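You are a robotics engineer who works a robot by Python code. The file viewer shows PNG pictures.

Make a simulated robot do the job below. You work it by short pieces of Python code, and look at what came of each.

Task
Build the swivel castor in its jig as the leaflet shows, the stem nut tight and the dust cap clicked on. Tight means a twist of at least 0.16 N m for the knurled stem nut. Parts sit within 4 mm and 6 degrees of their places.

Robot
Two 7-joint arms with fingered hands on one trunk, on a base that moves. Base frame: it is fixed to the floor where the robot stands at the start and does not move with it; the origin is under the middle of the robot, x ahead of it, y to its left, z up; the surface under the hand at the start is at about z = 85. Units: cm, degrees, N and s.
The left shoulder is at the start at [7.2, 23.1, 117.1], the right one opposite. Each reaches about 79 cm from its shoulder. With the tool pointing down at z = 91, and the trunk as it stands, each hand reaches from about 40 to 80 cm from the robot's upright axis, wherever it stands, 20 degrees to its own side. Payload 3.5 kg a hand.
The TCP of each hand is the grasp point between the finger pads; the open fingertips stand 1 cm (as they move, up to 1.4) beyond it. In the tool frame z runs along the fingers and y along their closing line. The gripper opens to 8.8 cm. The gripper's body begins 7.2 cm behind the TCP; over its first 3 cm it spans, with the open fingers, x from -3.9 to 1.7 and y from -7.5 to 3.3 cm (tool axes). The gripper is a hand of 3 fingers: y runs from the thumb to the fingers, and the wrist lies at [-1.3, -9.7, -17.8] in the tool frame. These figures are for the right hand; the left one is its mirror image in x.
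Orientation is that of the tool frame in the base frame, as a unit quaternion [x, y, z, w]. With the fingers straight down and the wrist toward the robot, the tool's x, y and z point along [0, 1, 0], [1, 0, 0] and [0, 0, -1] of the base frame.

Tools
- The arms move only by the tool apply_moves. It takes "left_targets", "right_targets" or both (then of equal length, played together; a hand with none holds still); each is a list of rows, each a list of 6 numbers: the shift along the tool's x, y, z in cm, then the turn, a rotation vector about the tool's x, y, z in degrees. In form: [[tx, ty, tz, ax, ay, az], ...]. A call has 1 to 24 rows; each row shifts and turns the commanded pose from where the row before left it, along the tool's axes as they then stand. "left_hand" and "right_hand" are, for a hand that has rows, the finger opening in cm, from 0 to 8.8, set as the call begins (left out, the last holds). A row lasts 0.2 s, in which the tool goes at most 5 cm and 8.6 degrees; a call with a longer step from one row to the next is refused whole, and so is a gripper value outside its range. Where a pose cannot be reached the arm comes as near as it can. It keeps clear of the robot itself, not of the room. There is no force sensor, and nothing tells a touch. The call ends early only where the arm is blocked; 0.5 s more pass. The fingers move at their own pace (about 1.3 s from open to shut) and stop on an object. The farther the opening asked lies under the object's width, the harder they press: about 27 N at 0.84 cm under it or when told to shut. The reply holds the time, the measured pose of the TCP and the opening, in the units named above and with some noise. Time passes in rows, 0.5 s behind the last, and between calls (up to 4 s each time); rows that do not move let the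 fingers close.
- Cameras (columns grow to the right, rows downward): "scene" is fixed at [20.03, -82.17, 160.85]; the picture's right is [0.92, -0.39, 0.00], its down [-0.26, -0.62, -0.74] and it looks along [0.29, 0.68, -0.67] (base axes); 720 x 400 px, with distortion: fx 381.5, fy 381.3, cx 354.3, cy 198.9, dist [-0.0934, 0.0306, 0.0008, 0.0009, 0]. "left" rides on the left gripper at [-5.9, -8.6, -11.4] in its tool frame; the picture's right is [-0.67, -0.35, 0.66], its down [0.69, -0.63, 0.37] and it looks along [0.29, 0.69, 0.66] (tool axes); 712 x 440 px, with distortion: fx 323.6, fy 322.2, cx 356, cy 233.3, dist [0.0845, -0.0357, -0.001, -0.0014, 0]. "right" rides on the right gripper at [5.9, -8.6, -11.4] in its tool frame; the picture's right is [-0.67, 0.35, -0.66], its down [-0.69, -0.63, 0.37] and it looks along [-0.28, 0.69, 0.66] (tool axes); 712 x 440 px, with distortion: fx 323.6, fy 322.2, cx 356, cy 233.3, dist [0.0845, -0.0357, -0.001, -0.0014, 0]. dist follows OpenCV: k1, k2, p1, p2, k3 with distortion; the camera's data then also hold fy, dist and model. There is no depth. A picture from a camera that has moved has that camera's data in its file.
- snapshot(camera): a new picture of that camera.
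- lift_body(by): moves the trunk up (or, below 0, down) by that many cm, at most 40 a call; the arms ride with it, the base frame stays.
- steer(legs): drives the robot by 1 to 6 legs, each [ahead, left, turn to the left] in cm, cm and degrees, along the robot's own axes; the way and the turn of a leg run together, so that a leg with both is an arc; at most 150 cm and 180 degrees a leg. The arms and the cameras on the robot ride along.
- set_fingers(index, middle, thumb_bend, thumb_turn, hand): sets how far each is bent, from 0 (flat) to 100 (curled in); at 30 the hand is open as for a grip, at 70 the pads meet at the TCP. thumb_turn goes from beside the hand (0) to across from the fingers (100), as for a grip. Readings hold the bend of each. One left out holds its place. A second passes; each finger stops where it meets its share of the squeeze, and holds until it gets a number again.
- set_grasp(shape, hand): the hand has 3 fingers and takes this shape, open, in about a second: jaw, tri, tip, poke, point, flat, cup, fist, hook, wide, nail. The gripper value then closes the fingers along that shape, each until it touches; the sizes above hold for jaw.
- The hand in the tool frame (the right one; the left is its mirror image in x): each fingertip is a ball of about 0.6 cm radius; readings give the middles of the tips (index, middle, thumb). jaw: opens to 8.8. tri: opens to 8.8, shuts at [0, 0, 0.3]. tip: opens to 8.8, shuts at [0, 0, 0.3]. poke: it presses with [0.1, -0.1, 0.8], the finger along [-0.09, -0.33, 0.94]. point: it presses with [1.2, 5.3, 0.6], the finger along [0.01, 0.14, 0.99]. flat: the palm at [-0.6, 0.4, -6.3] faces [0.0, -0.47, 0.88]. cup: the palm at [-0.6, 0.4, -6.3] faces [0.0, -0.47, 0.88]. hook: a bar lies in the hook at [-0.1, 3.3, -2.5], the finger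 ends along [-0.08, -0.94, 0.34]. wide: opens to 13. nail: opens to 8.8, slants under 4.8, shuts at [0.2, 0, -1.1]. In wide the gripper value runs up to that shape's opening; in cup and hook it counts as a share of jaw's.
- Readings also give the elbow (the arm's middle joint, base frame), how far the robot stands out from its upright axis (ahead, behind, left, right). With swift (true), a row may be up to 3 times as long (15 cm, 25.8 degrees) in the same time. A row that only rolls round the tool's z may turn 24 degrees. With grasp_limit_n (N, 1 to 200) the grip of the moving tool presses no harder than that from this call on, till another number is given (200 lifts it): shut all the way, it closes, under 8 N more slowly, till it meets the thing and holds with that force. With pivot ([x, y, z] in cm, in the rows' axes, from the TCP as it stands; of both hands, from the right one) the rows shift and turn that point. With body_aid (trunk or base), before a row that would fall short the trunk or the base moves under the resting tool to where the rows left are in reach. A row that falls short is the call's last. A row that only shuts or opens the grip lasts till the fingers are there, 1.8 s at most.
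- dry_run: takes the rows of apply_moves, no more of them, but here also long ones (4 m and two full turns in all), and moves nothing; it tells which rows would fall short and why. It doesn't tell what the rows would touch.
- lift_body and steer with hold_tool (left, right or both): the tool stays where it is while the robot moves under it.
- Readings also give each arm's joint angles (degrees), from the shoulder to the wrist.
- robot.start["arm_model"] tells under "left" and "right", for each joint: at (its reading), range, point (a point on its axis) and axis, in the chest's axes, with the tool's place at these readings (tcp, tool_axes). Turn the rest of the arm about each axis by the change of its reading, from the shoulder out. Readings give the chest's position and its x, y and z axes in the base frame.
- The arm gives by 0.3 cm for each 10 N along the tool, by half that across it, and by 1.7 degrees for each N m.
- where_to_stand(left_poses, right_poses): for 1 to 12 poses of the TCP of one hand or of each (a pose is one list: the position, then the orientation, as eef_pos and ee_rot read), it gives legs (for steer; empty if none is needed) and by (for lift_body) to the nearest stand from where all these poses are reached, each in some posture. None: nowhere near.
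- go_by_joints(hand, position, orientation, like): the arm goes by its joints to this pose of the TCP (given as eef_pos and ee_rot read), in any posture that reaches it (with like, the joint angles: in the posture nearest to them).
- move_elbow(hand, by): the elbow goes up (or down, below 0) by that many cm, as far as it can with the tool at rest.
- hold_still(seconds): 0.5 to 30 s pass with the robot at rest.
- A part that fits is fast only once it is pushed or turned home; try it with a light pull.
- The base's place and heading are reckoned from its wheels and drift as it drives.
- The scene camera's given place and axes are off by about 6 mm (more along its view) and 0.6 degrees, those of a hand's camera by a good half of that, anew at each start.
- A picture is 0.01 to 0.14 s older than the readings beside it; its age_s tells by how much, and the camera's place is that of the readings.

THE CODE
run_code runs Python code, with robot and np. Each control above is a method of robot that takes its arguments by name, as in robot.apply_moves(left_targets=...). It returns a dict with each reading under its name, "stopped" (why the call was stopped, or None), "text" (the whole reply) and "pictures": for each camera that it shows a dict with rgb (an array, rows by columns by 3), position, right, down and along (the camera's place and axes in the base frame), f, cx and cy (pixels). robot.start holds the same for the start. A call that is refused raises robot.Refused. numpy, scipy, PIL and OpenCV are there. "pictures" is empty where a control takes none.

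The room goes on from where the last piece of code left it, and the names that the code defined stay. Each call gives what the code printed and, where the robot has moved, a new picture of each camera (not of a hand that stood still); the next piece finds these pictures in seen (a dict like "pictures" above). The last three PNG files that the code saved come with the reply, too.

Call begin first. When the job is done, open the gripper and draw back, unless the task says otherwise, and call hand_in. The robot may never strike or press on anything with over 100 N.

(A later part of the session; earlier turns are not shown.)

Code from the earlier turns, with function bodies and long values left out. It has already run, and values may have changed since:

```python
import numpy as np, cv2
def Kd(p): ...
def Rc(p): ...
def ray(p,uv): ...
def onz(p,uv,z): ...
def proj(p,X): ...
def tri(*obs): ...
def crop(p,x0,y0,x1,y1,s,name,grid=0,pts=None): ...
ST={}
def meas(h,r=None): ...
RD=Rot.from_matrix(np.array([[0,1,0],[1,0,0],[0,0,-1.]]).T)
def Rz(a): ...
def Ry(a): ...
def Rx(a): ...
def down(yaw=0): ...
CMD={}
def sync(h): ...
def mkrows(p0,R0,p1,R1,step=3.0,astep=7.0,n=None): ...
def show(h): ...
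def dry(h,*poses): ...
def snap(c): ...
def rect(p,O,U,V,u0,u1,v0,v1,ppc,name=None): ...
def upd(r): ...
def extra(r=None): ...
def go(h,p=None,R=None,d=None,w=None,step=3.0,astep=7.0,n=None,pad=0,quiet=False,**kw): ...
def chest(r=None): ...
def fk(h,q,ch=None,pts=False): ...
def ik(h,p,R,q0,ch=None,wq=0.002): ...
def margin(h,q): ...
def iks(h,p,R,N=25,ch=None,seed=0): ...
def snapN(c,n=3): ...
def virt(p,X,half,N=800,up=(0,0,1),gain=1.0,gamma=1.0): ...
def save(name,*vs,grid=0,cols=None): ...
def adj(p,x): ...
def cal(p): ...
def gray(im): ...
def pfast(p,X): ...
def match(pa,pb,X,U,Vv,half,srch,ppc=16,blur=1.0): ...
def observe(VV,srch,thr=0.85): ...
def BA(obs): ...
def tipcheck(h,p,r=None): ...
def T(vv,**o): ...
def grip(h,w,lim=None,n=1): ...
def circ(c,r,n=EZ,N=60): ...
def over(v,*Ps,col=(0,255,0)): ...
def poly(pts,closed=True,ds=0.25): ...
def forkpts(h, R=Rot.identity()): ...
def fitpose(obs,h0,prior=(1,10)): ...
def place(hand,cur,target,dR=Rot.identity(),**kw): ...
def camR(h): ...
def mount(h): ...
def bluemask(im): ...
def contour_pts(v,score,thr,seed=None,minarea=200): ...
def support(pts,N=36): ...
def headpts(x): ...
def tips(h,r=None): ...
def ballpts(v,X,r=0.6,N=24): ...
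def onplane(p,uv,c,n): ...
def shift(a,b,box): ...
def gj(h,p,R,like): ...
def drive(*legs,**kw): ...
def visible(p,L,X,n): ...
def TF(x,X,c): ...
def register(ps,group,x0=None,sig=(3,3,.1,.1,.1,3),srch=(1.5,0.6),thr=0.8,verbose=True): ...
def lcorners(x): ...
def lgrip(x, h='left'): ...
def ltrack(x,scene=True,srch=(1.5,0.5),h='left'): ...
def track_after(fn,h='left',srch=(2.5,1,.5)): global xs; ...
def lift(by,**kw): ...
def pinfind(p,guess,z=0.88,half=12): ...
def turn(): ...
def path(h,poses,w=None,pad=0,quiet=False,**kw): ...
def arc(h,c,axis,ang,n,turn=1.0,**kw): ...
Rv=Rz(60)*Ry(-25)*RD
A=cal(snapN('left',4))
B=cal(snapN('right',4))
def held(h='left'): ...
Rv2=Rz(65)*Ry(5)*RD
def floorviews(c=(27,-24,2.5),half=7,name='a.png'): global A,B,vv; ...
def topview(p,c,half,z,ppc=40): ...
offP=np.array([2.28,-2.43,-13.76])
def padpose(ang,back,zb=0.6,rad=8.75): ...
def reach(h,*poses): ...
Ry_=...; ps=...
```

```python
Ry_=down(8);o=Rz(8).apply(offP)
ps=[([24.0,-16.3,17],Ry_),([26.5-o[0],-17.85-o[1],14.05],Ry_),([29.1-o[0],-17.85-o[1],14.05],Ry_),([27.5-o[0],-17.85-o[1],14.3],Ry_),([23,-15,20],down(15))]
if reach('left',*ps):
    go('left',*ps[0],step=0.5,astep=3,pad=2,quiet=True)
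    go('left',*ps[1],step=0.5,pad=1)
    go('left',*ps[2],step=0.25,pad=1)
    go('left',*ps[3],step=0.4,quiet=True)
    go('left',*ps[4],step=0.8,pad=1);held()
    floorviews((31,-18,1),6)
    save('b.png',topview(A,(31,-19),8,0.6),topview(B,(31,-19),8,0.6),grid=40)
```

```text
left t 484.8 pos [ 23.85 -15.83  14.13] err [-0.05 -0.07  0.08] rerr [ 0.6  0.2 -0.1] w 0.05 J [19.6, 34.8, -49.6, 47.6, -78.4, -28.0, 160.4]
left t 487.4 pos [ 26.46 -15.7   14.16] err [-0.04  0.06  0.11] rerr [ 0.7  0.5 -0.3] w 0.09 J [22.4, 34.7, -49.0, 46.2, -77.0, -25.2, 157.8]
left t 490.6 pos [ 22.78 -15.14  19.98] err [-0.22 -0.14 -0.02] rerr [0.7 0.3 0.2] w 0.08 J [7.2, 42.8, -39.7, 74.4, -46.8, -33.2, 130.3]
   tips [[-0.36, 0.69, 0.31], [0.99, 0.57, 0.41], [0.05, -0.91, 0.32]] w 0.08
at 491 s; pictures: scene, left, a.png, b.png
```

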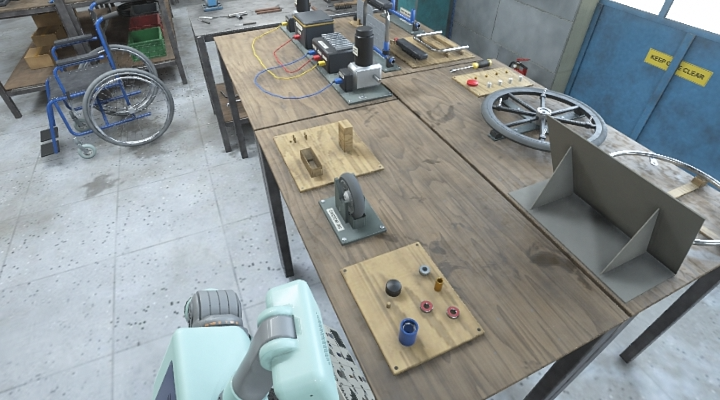

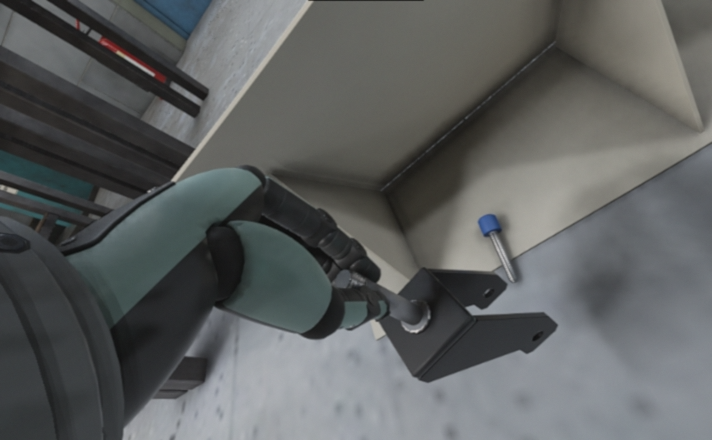

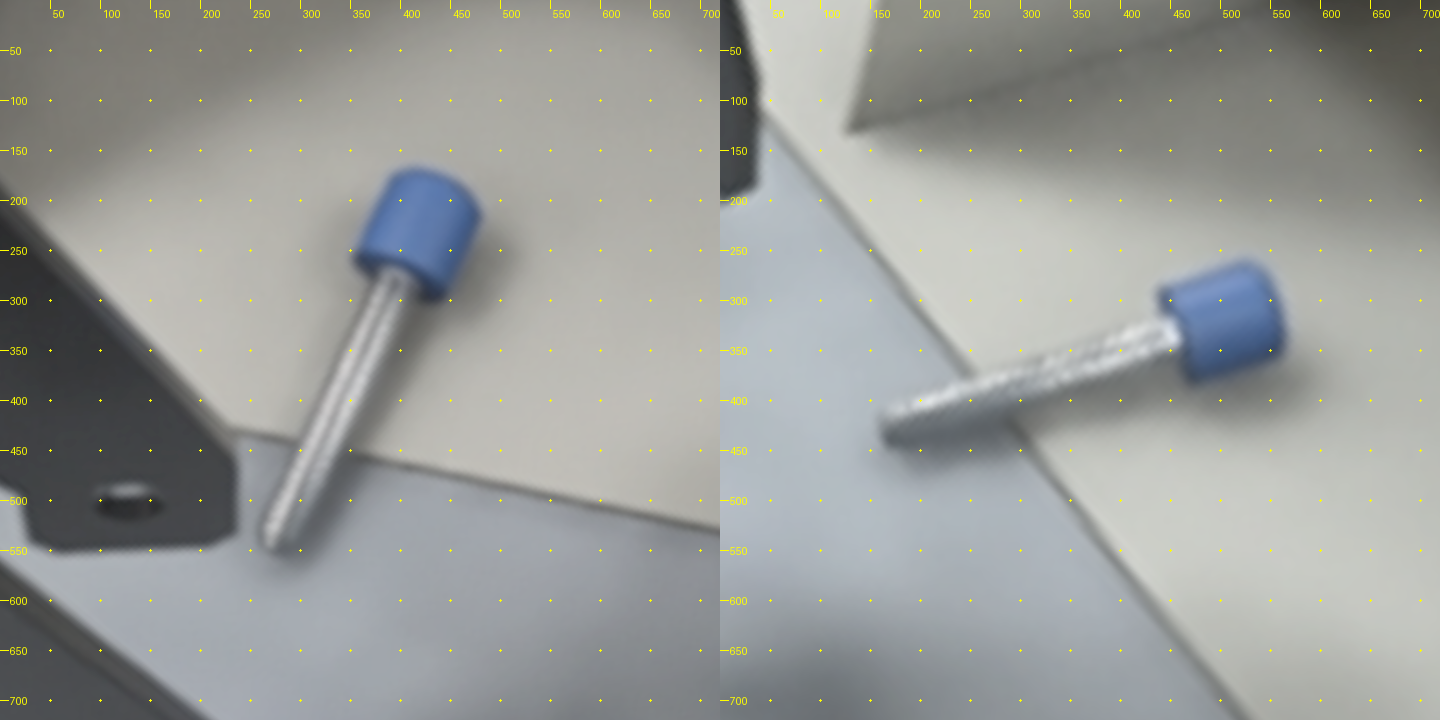

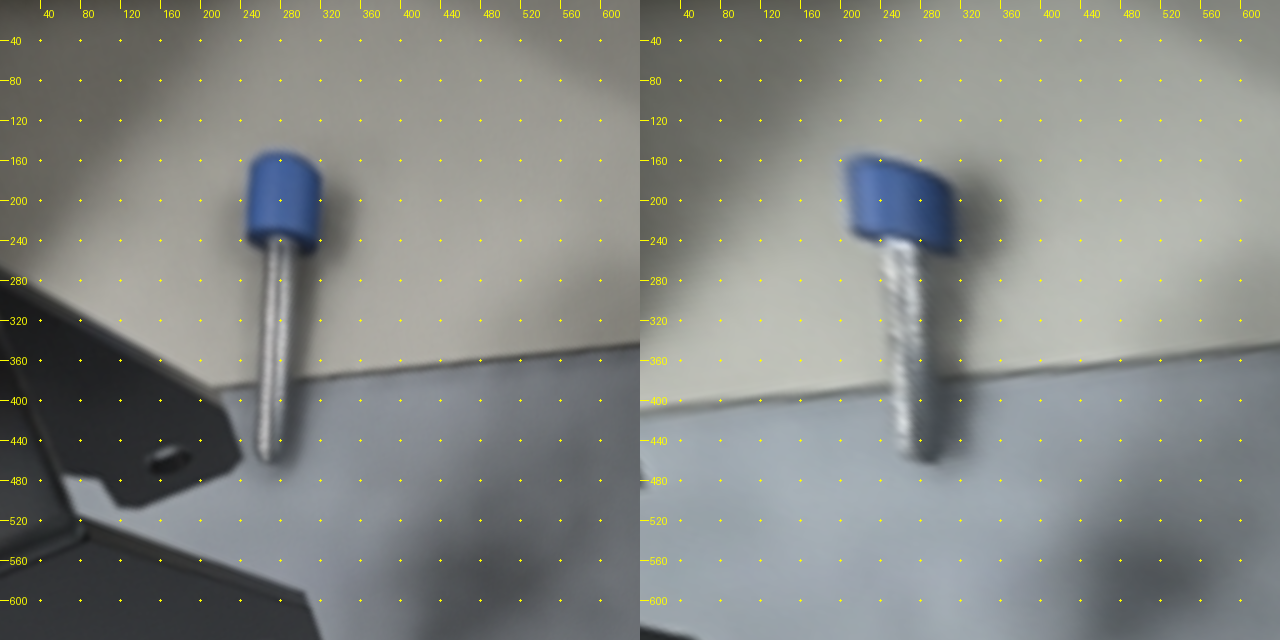

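```python
go('right',[25,-53,26],Rv2,quiet=True)
go('right',[22,-74,38],Rz(40)*Ry(10)*RD,quiet=True)
go('right',[18,-88,44],Rz(10)*Ry(15)*RD,quiet=True)
go('left',[24,-19,34],down(10),step=1.5);held()
drive([-39,0,0]);held()
bx,by,_=ST['r']['robot x, y, heading']
go('left',[bx+40,by+30,36],down(5),step=1.5);held()
lift(34.3);held()
ps=[([bx+45,by+30,90],down(0)),([bx+48,by+26,115],down(0))]
print(reach('left',*ps),ST['r']['left_joint angles'])
```

```text
left t 498.1 pos [ 23.98 -19.25  34.03] err [-0.02 -0.25  0.03] rerr [0.5 0.3 0.2] w 0.17 J [-2.8, 61.4, -37.6, 115.4, -17.1, -53.3, 112.9]
   tips [[-0.46, 0.69, 0.36], [0.97, 0.38, 0.28], [-0.11, -0.88, 0.31]] w 0.17
base [-45.47, -53.69, 0.2]
   tips [[-0.46, 0.69, 0.36], [0.97, 0.38, 0.28], [-0.11, -0.88, 0.31]] w 0.22
left t 503.4 pos [ -5.52 -23.84  35.91] err [-0.05 -0.15 -0.09] rerr [-0.   0.2  0.1] w 0.17 J [14.0, 60.6, -40.5, 116.6, 2.2, -59.0, 99.4]
   tips [[-0.46, 0.69, 0.36], [1.03, 0.56, 0.49], [-0.01, -0.86, 0.32]] w 0.17
chest [-47.62, -53.48, 126.84] [-34.4, 11.1]
   tips [[-0.46, 0.69, 0.36], [1.05, 0.5, 0.37], [-0.12, -0.96, 0.32]] w 0.17
True [3.6, 30.5, -27.9, 81.1, 15.8, -44.5, 52.9]
at 508 s; pictures: scene, right, left
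```

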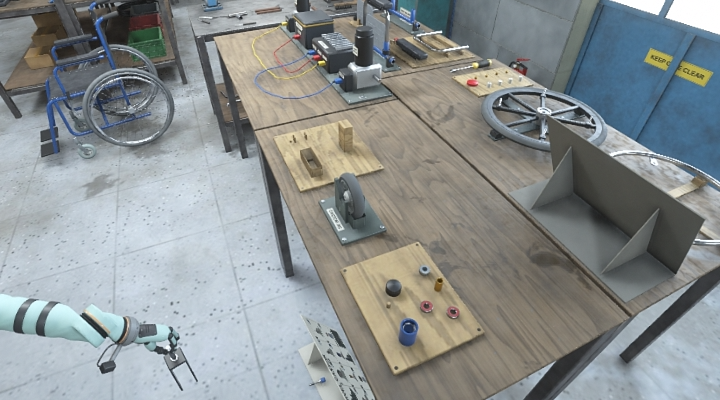

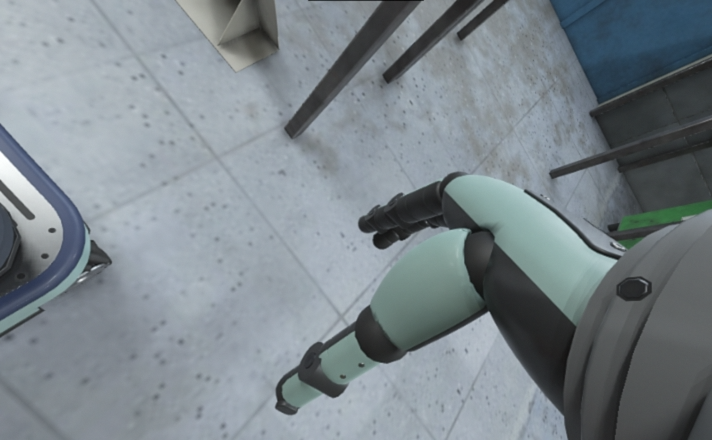

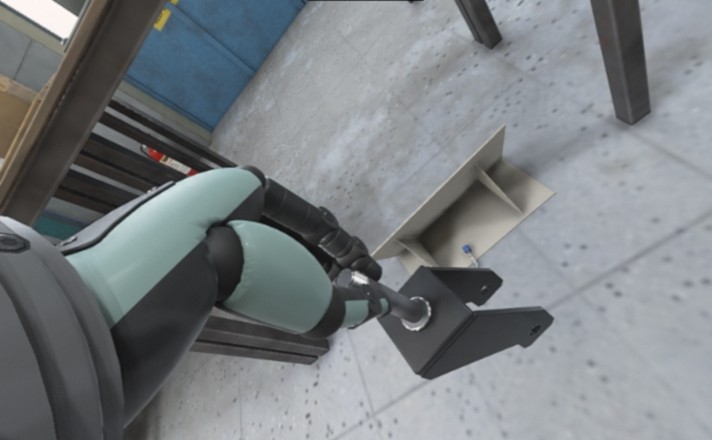

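```python
go('left',*ps[0],step=2,quiet=True);go('left',*ps[1],step=2);held()
gj('right',[bx+42,by-30,113],down(10),[60,90,-65,115,90,-60,60])
drive([0,21,0],[41.5,0,0]);held()
go('left',[49.1,-9.3,115],down(0),step=1.2,pad=1)
go('right',[55,-31,111],Rv,pad=1)
A=cal(snapN('left',3));B=cal(snapN('right',3))
xj,cj=register([A,B],('j',));register([A],('j',));register([B],('j',))
C0=[49.1,-11,106]
vv=dict(a=virt(A,C0,8,720,gamma=.7),b=virt(B,C0,8,720,gamma=.7));save('a.png',*vv.values(),grid=50)
```

```text
left t 513.9 pos [  2.4  -27.96 114.95] err [-0.13 -0.27 -0.05] rerr [0.5 0.2 0.2] w 0.15 J [45.9, 54.6, -17.8, 117.4, 93.6, -123.7, 87.6]
   tips [[-0.46, 0.69, 0.36], [1.06, 0.5, 0.38], [-0.01, -0.74, 0.33]] w 0.15
like [ 64.  98. -61. 129.  90. -63.  65.] 0.0
right t 517.0 pos [ -3.45 -83.72 113.06] err [ 0.02 -0.03  0.06] rerr [-0.1  0.1 -0. ] w 8.78 J [61.4, 97.1, -57.4, 129.2, 89.5, -64.5, 66.0]
base [-4.33, -32.39, 0.5]
   tips [[-0.46, 0.69, 0.36], [0.96, 0.54, 0.28], [-0.13, -0.91, 0.32]] w 0.22
left t 523.2 pos [ 48.84  -9.4  115.11] err [-0.26 -0.1   0.11] rerr [0.2 0.  0.2] w 0.22 J [52.8, 45.8, -21.9, 105.3, 85.9, -121.5, 82.0]
right t 526.9 pos [ 55.1  -31.04 110.89] err [ 0.1  -0.04 -0.11] rerr [0.1 0.  0.2] w 8.78 J [68.5, 37.1, -55.5, 78.4, 98.6, -40.7, -6.2]
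('j',) n 5 rms 0.17 x [ 0.19  0.08  0.05  0.01 -0.01 -0.54] c [ 46.5 -12.8  86.2]
('j',) n 5 rms 0.25 x [ 0.19  0.11  0.1  -0.01 -0.01  0.21] c [ 46.5 -12.8  86.2]
('j',) n 1 rms 0.0 x [ 0.32  0.08  0.    0.   -0.   -0.03] c [ 46.5 -12.8  86.2]
at 527 s; pictures: scene, right, left, a.png
```

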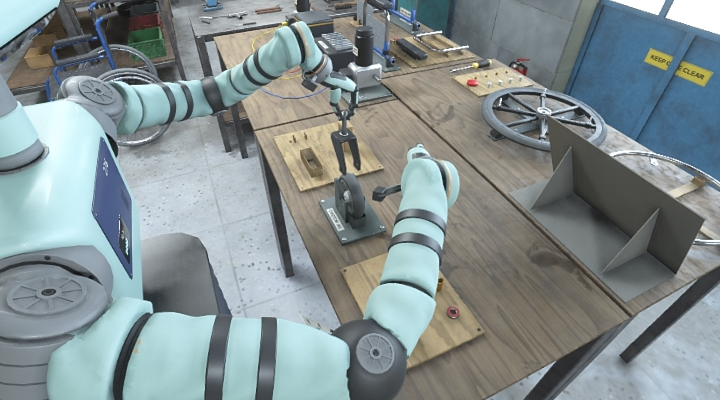

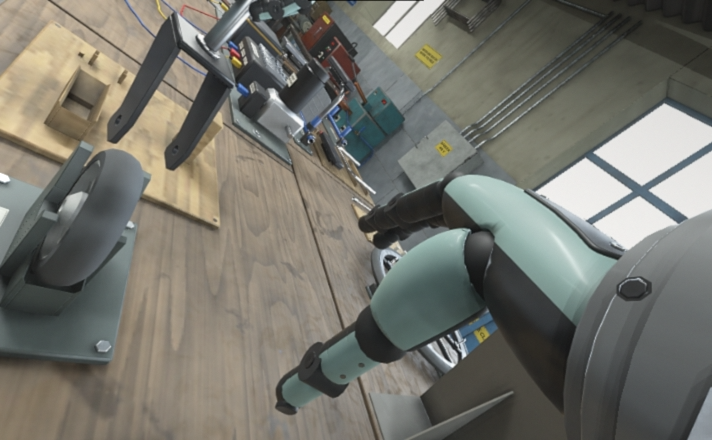

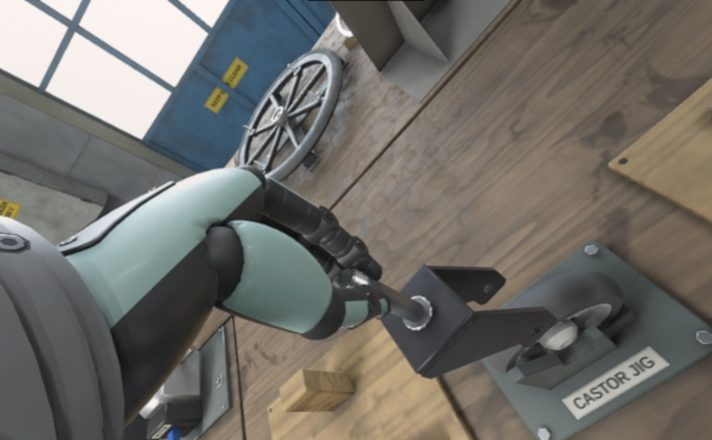

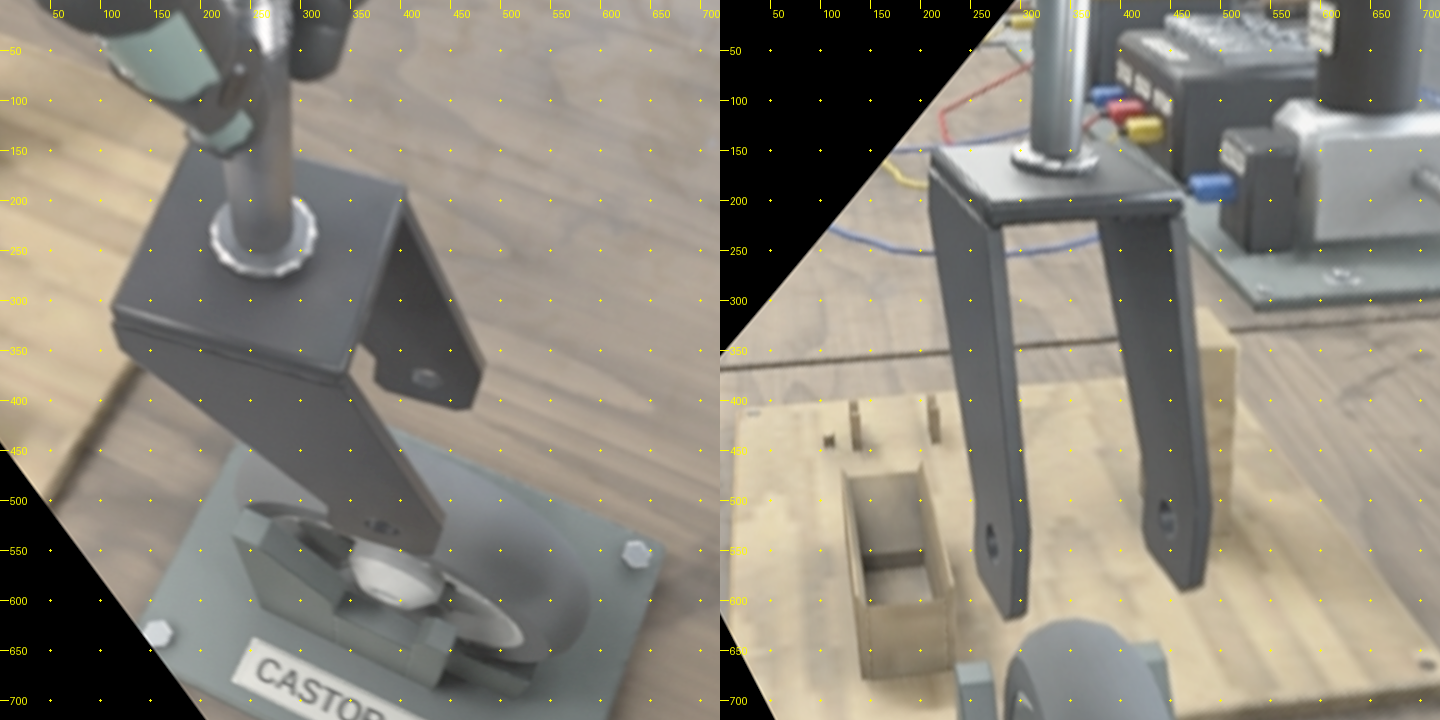

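```python
FM=dict(fi=[1.82,0,-0.05],no=[-2.15,0,-0.05],col=[0,3.52,7.6],cn=[-2.15,1.3,7.2],cf=[2.15,1.3,7.2],cnl=[-2.15,5.75,7.2])
def forkfit(h0,a,b):
    obs=[(vv['a'],FM[k],u) for k,u in a.items()]+[(vv['b'],FM[k],u) for k,u in b.items()]
    h,Rf=fitpose(obs,np.array(h0),(3,20));print(h,Rf.as_rotvec(degrees=True));return h,Rf
h,Rf=forkfit([49,-12,102.5],dict(fi=(427,378),no=(379,526),col=(263,231),cn=(345,368),cf=(406,188),cnl=(112,306)),dict(fi=(447,521),no=(271,541),col=(335,155),cn=(272,205),cf=(464,197),cnl=(211,150)))
HJ=np.array([48.98+0.22,-12.84+0.09,92.85])
place('left',h,HJ+[0,0,9.6],Rz(0.25)*Rf.inv(),step=0.5,astep=2,pad=3)
A=cal(snapN('left',3));B=cal(snapN('right',3))
vv=dict(a=virt(A,C0,8,720,gamma=.7),b=virt(B,C0,8,720,gamma=.7));save('a.png',*[over(v,forkpts(HJ+[0,0,9.6])) for v in vv.values()],grid=50)
```

```text
res [-2.8  4.9  4.2 -2.9  1.1  0.6 -1.3  2.1 -0.7 -0.3 -0.5 -1.7 -4.3 -0.9  5.3  1.7 -0.2 -0.8 -0.2  0.4 -2.1 -0.7  3.3 -1.5]
[ 49.015 -12.321 102.482] [2.114 3.264 8.937]
left t 529.5 pos [ 48.91  -9.28 114.88] err [-0.16 -0.03  0.04] rerr [ 0.1 -0.3  0.3] w 0.19 J [47.8, 44.8, -16.1, 107.3, 83.2, -113.5, 68.2]
at 529 s; pictures: scene, left, a.png
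```

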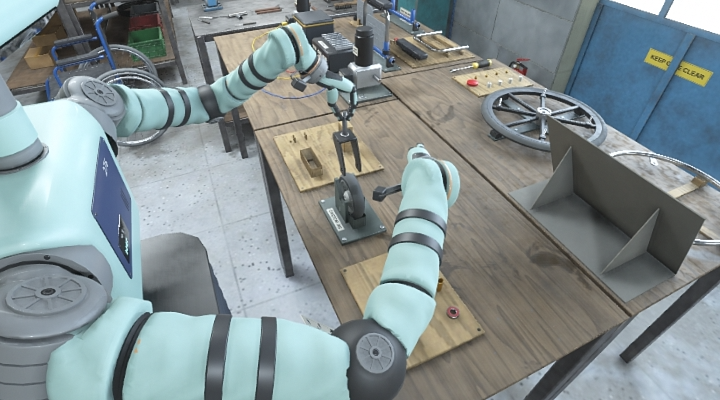

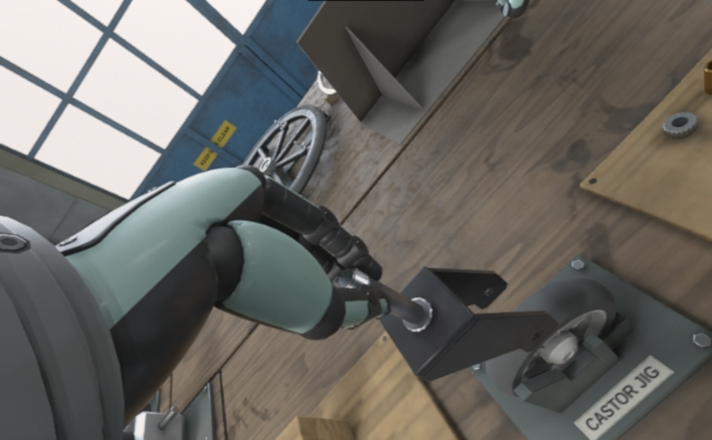

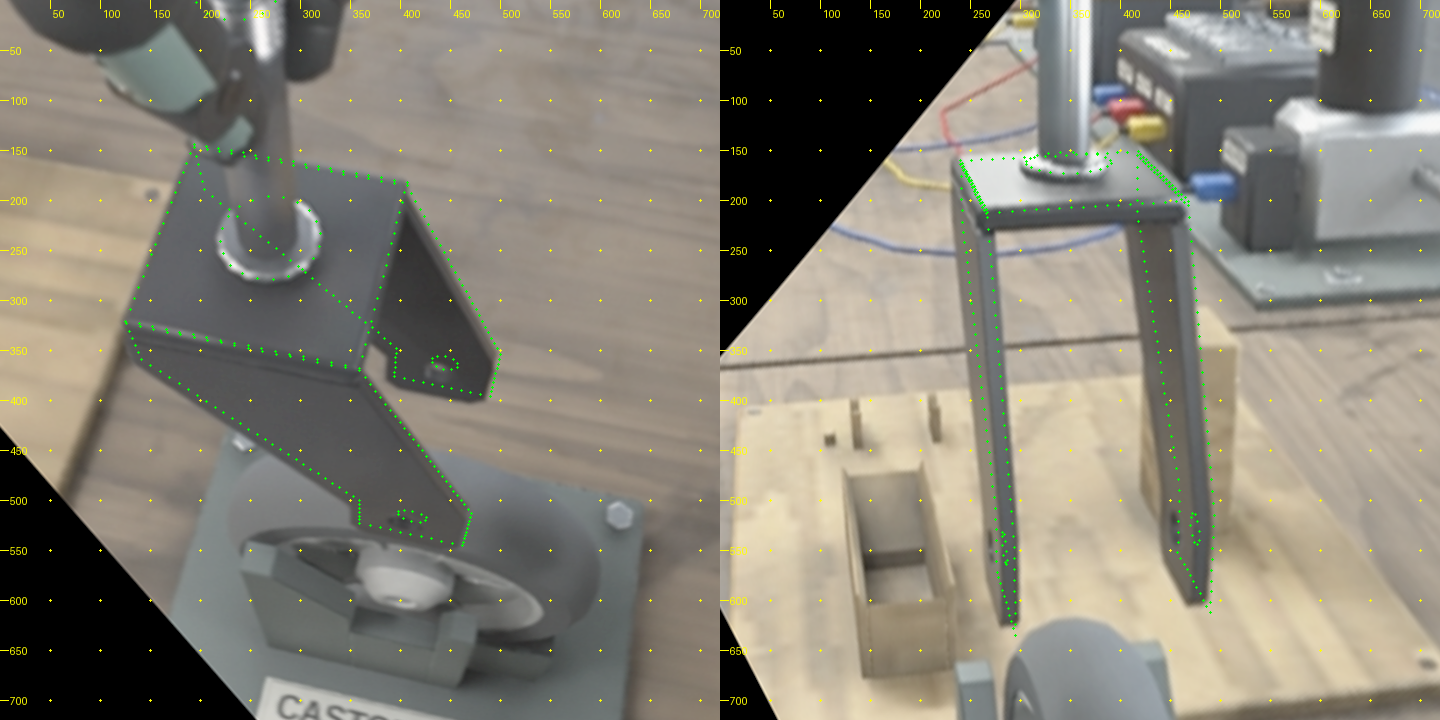

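```python
go('left',d=[0.18,-0.12,-1],step=0.5,quiet=True)
go('left',d=[0,0,-5.2],step=0.6,pad=2);held()
A=cal(snapN('left',3));B=cal(snapN('right',3))
C0=HJ+[0,1.5,6]
vv=dict(a=virt(A,C0,8,720,gamma=.65),b=virt(B,C0,8,720,gamma=.65));save('a.png',*[over(v,forkpts(HJ+[0,0,3.4])) for v in vv.values()],grid=50)
```

```text
left t 533.2 pos [ 49.1   -9.34 108.8 ] err [-0.15  0.03  0.16] rerr [ 0.1 -0.3  0.3] w 0.24 J [40.3, 41.2, -16.8, 106.9, 72.8, -105.2, 61.6]
   tips [[-0.61, 0.7, 0.3], [0.86, 0.53, 0.27], [-0.11, -0.89, 0.23]] w 0.24
at 533 s; pictures: scene, left, a.png
```

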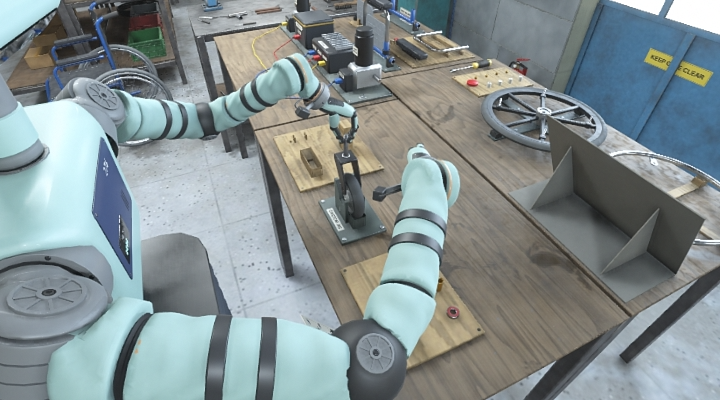

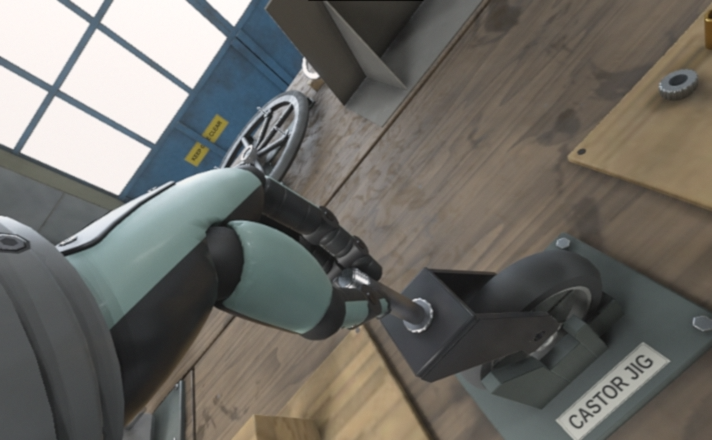

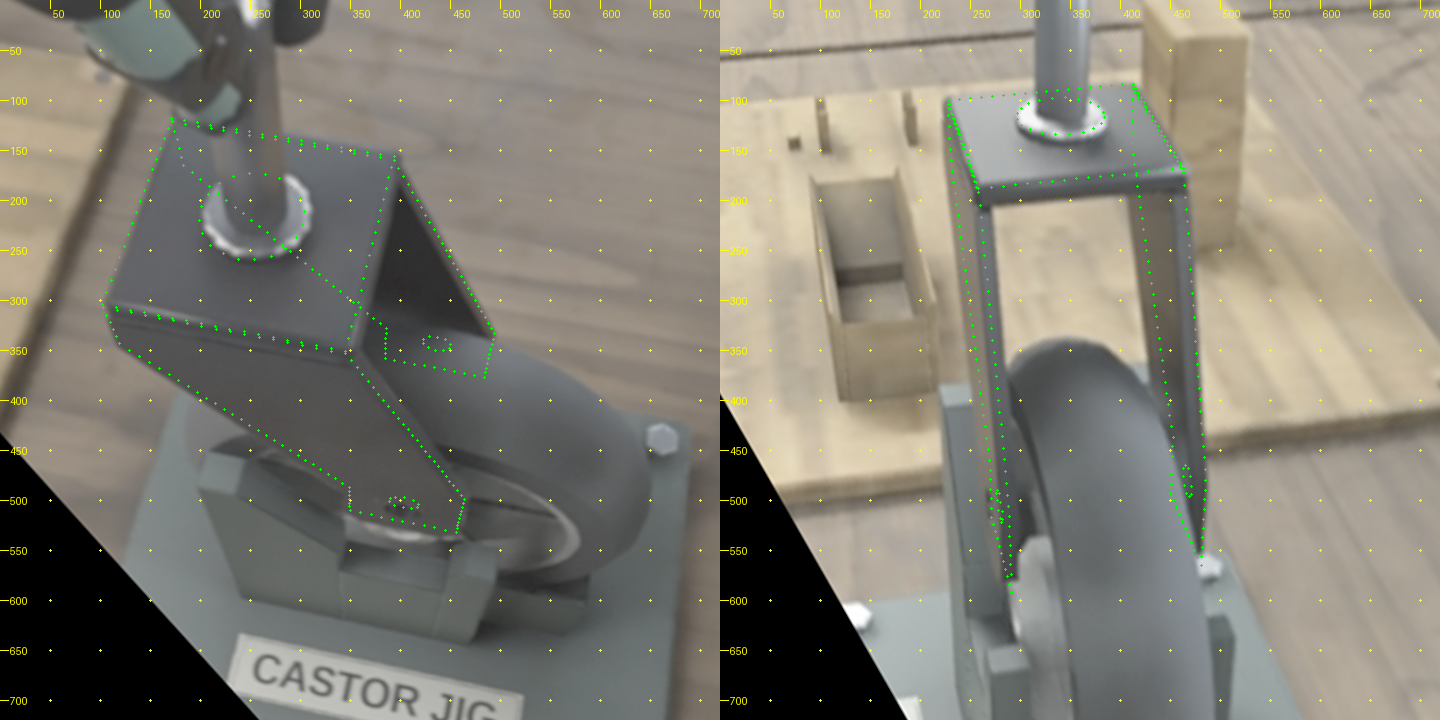

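```python
import inspect
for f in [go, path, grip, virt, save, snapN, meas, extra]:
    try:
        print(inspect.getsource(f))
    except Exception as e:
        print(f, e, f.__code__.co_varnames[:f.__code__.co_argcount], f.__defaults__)
print(meas('l')[0] if False else '')
print(CMD.keys())
print(ST['r']['text'][:2500])
```

```text
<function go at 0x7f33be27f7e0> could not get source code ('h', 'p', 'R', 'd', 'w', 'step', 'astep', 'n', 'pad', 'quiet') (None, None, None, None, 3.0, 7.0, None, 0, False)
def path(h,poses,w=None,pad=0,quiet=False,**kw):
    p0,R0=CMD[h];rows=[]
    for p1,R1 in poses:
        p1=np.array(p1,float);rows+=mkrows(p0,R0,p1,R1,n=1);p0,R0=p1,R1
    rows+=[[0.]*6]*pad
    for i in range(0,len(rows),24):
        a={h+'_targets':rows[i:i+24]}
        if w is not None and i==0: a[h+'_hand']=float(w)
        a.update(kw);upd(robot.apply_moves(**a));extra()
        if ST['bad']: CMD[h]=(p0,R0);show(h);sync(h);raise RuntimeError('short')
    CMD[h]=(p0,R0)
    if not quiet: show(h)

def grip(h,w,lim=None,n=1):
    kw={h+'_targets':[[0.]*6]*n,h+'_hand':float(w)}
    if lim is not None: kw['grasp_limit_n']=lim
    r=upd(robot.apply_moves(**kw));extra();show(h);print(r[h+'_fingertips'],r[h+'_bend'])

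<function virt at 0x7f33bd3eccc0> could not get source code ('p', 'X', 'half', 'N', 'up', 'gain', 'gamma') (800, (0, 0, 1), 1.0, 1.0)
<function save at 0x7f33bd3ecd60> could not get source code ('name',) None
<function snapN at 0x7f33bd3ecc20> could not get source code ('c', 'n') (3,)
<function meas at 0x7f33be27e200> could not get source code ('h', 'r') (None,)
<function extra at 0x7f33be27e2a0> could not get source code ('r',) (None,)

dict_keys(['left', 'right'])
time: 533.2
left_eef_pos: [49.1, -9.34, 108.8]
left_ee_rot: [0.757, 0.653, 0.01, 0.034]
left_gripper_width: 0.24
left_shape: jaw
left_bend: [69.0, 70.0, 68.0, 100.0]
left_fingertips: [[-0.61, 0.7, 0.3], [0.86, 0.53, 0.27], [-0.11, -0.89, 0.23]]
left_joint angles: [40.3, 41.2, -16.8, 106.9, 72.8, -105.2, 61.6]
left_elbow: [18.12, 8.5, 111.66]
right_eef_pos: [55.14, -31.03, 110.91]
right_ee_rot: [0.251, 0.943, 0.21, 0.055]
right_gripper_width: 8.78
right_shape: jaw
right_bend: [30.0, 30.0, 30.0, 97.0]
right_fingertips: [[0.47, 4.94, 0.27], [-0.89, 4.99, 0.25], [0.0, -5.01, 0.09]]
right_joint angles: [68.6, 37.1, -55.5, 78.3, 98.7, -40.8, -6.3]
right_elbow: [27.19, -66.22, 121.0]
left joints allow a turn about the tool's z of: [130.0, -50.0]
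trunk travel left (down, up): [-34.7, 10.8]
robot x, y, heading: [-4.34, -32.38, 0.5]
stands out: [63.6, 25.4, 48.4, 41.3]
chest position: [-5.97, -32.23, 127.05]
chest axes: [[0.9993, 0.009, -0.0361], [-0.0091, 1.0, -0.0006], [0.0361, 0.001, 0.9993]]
at 533 s; pictures: none, as the robot has not moved
```

```python
pr=snapN('right',2); pl=snapN('left',2); ps=snapN('scene',2)
print(type(pr), pr.keys() if hasattr(pr,'keys') else '')
v1=virt(pr,(49.1,-11.5,97),11,720)
v2=virt(pl,(49.1,-11.5,97),11,720)
save('a',v1,v2)
print(CMD['left'], meas('left'))
```

```text
<class 'dict'> dict_keys(['position', 'right', 'down', 'along', 'f', 'cx', 'cy', 'fy', 'dist', 'model', 'age_s', 'rgb', 'cam'])
Traceback (most recent call last):
  File "code94", line 5, in <module>
    save('a',v1,v2)
    ~~~~^^^^^^^^^^^
ValueError: unknown file extension:
at 533 s; pictures: none, as the robot has not moved
```

```python
save('a.png',v1,v2)
print(CMD['left'], meas('left'))
print(type(v1), v1.keys() if hasattr(v1,'keys') else v1.shape)
```

```text
(array([ 49.25,  -9.37, 108.64]), Rotation.from_matrix(array([[ 0.152,  0.987,  0.054],
                            [ 0.988, -0.15 , -0.041],
                            [-0.032,  0.06 , -0.998]]))) (array([ 49.1 ,  -9.34, 108.8 ]), Rotation.from_matrix(array([[ 0.148,  0.987,  0.06 ],
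                            [ 0.989, -0.145, -0.038],
                            [-0.029,  0.064, -0.997]])))
<class 'dict'> dict_keys(['rgb', 'position', 'right', 'down', 'along', 'f', 'fy', 'cx', 'cy', 'dist'])
at 533 s; pictures: a.png
```

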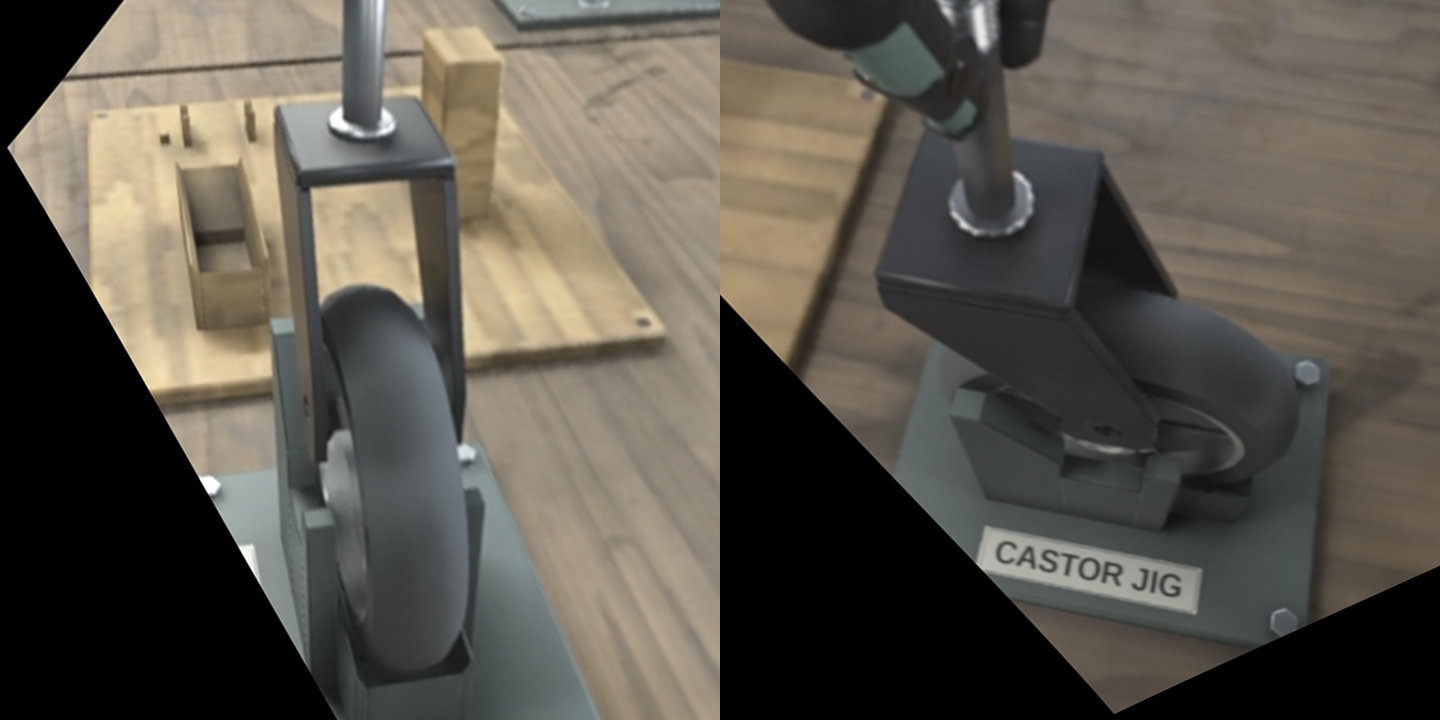

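```python
for dz in [-1.2,-1.0,-0.6,-0.4]:
    go('left',d=[0,0,dz],step=0.6,quiet=True)
    m=meas('left')[0]; c=CMD['left'][0]
    print(np.round(c,2), np.round(m-c,2))
pr=snapN('right',2); pl=snapN('left',2)
v1=virt(pr,(49.1,-11.5,96),10,720)
v2=virt(pl,(49.1,-11.5,96),10,720)
save('a.png',v1,v2)
```

```text
[ 49.25  -9.37 107.44] [-0.16 -0.1   0.08]
[ 49.25  -9.37 106.44] [0.01 0.02 0.02]
[ 49.25  -9.37 105.84] [-0.16  0.    0.01]
[ 49.25  -9.37 105.44] [-0.01 -0.1   0.2 ]
at 536 s; pictures: scene, left, a.png
```

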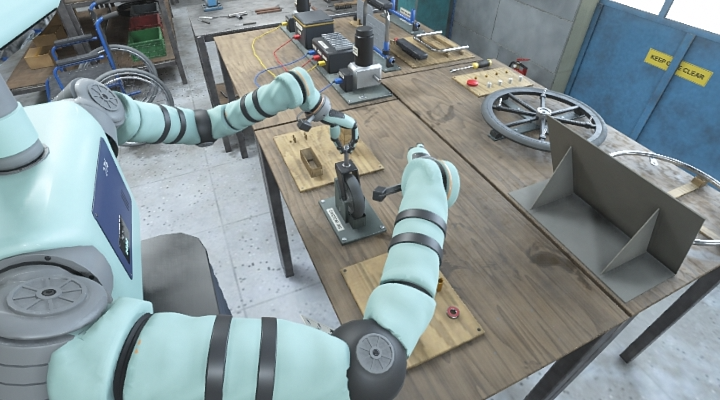

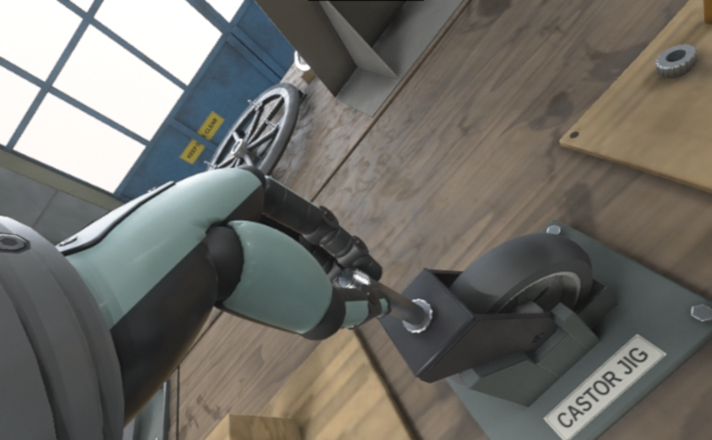

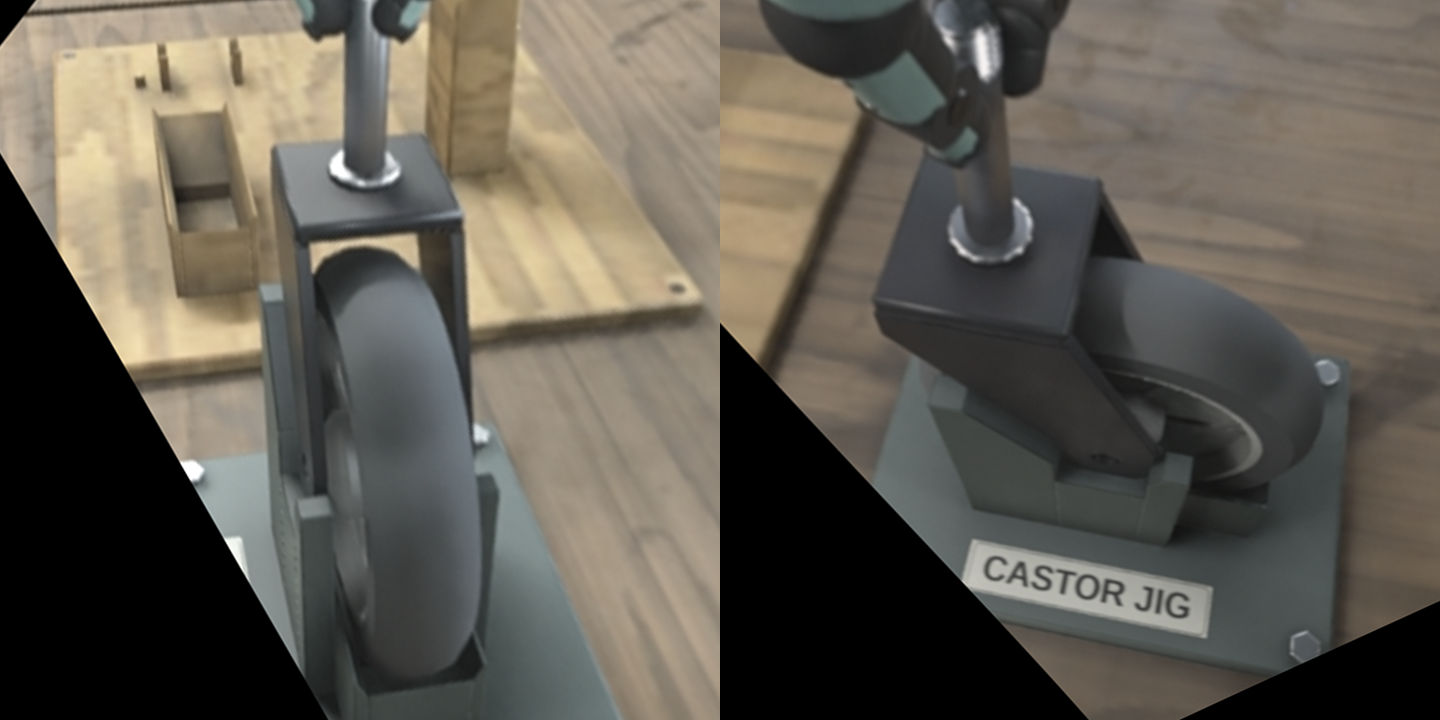

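```python
go('left',d=[0,0,-0.1],step=0.6,quiet=True)
print(np.round(meas('left')[0]-CMD['left'][0],2))
grip('left',4.0,n=3)
go('left',d=[0,0,5],step=1.5)
pr=snapN('right',3); pl=snapN('left',3)
v1=virt(pr,(49.1,-11.5,98),11,720)
v2=virt(pl,(49.1,-11.5,98),11,720)
save('a.png',v1,v2)
```

```text
[-0.28  0.    0.3 ]
left t 538.1 pos [ 49.15  -9.42 105.49] err [-0.1  -0.05  0.15] rerr [-0.  -0.3  0.1] w 4.01 J [36.7, 39.8, -17.9, 105.8, 67.4, -99.7, 58.2]
[[-0.52, 2.59, 0.26], [0.89, 2.57, 0.36], [0.01, -2.69, 0.3]] [52.0, 52.0, 52.0, 100.0]
left t 539.4 pos [ 48.98  -9.44 110.34] err [-0.27 -0.07 -0.  ] rerr [-0.  -0.3  0.1] w 4.01 J [42.3, 42.5, -16.9, 107.3, 75.6, -107.2, 63.6]
at 539 s; pictures: scene, left, a.png
```

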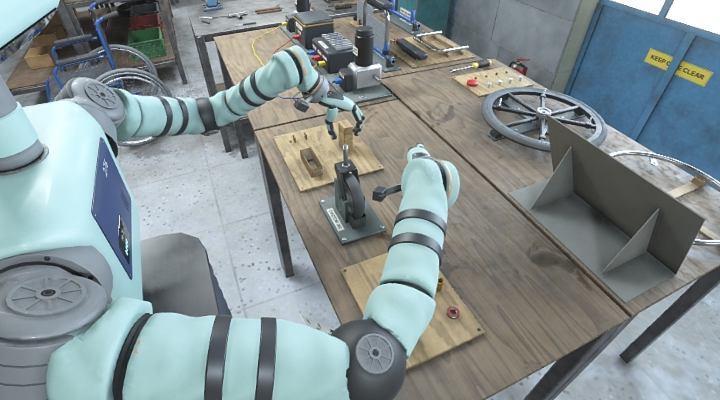

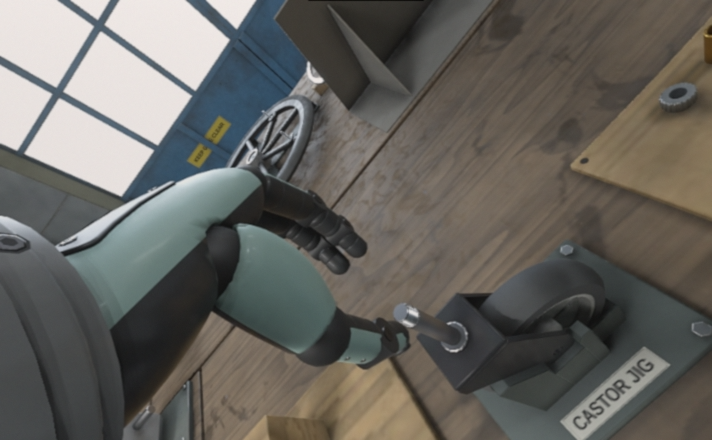

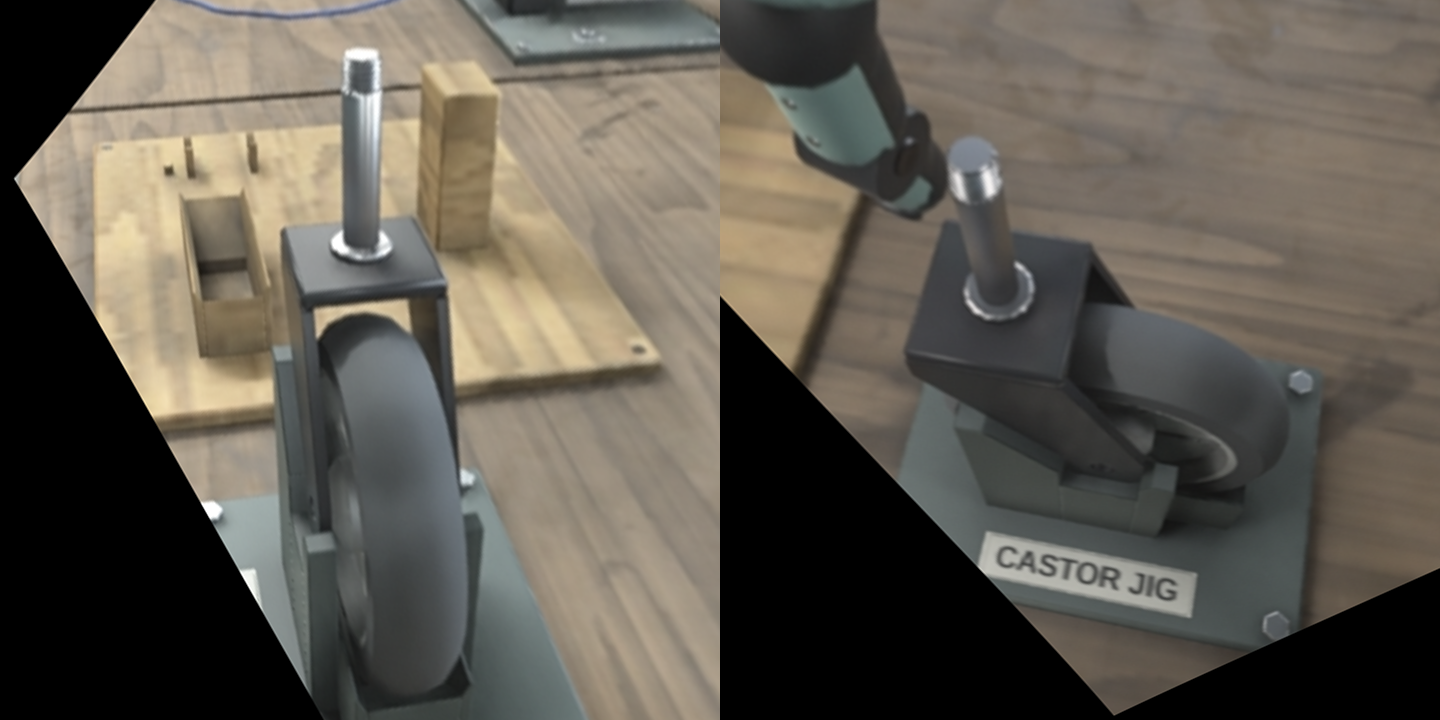

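```python
vv=[v1,v2]
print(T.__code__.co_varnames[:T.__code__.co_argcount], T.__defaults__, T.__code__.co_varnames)
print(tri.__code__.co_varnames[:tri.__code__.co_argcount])
try:
    T(vv,top=((362,52),(974-720,155)),collar=((361,243),(999-720,290)))
except Exception as e:
    print('err',e)
try:
    print(tri([(v1,(362,52)),(v2,(254,155))]))
except Exception as e: print('err',e)
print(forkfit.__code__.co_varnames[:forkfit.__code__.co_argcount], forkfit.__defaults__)
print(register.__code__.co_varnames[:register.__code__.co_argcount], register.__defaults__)
```

```text
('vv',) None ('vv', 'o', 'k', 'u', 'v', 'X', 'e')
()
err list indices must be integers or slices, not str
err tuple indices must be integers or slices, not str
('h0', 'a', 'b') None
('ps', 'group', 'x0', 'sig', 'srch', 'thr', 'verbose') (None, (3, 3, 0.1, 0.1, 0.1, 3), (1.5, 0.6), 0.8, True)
at 539 s; pictures: none, as the robot has not moved
```

```python
vv={'a':v1,'b':v2}
print(T(vv,a=(362,52),b=(254,155)))
print(T(vv,a=(361,243),b=(279,290)))
print(register([pr,pl],'j'))
```

```text
(array([ 49.62,  -9.08, 106.73]), [0.8, 1.0])
(array([ 49.6 ,  -9.08, 100.69]), [0.1, 0.1])
j n 4 rms 0.19 x [ 0.68  0.21 -0.02 -0.   -0.   -0.6 ] c [ 46.5 -12.8  86.2]
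(array([ 0.682,  0.207, -0.024, -0.001, -0.001, -0.6  ]), array([ 46.537, -12.785,  86.231]))
at 539 s; pictures: none, as the robot has not moved
```

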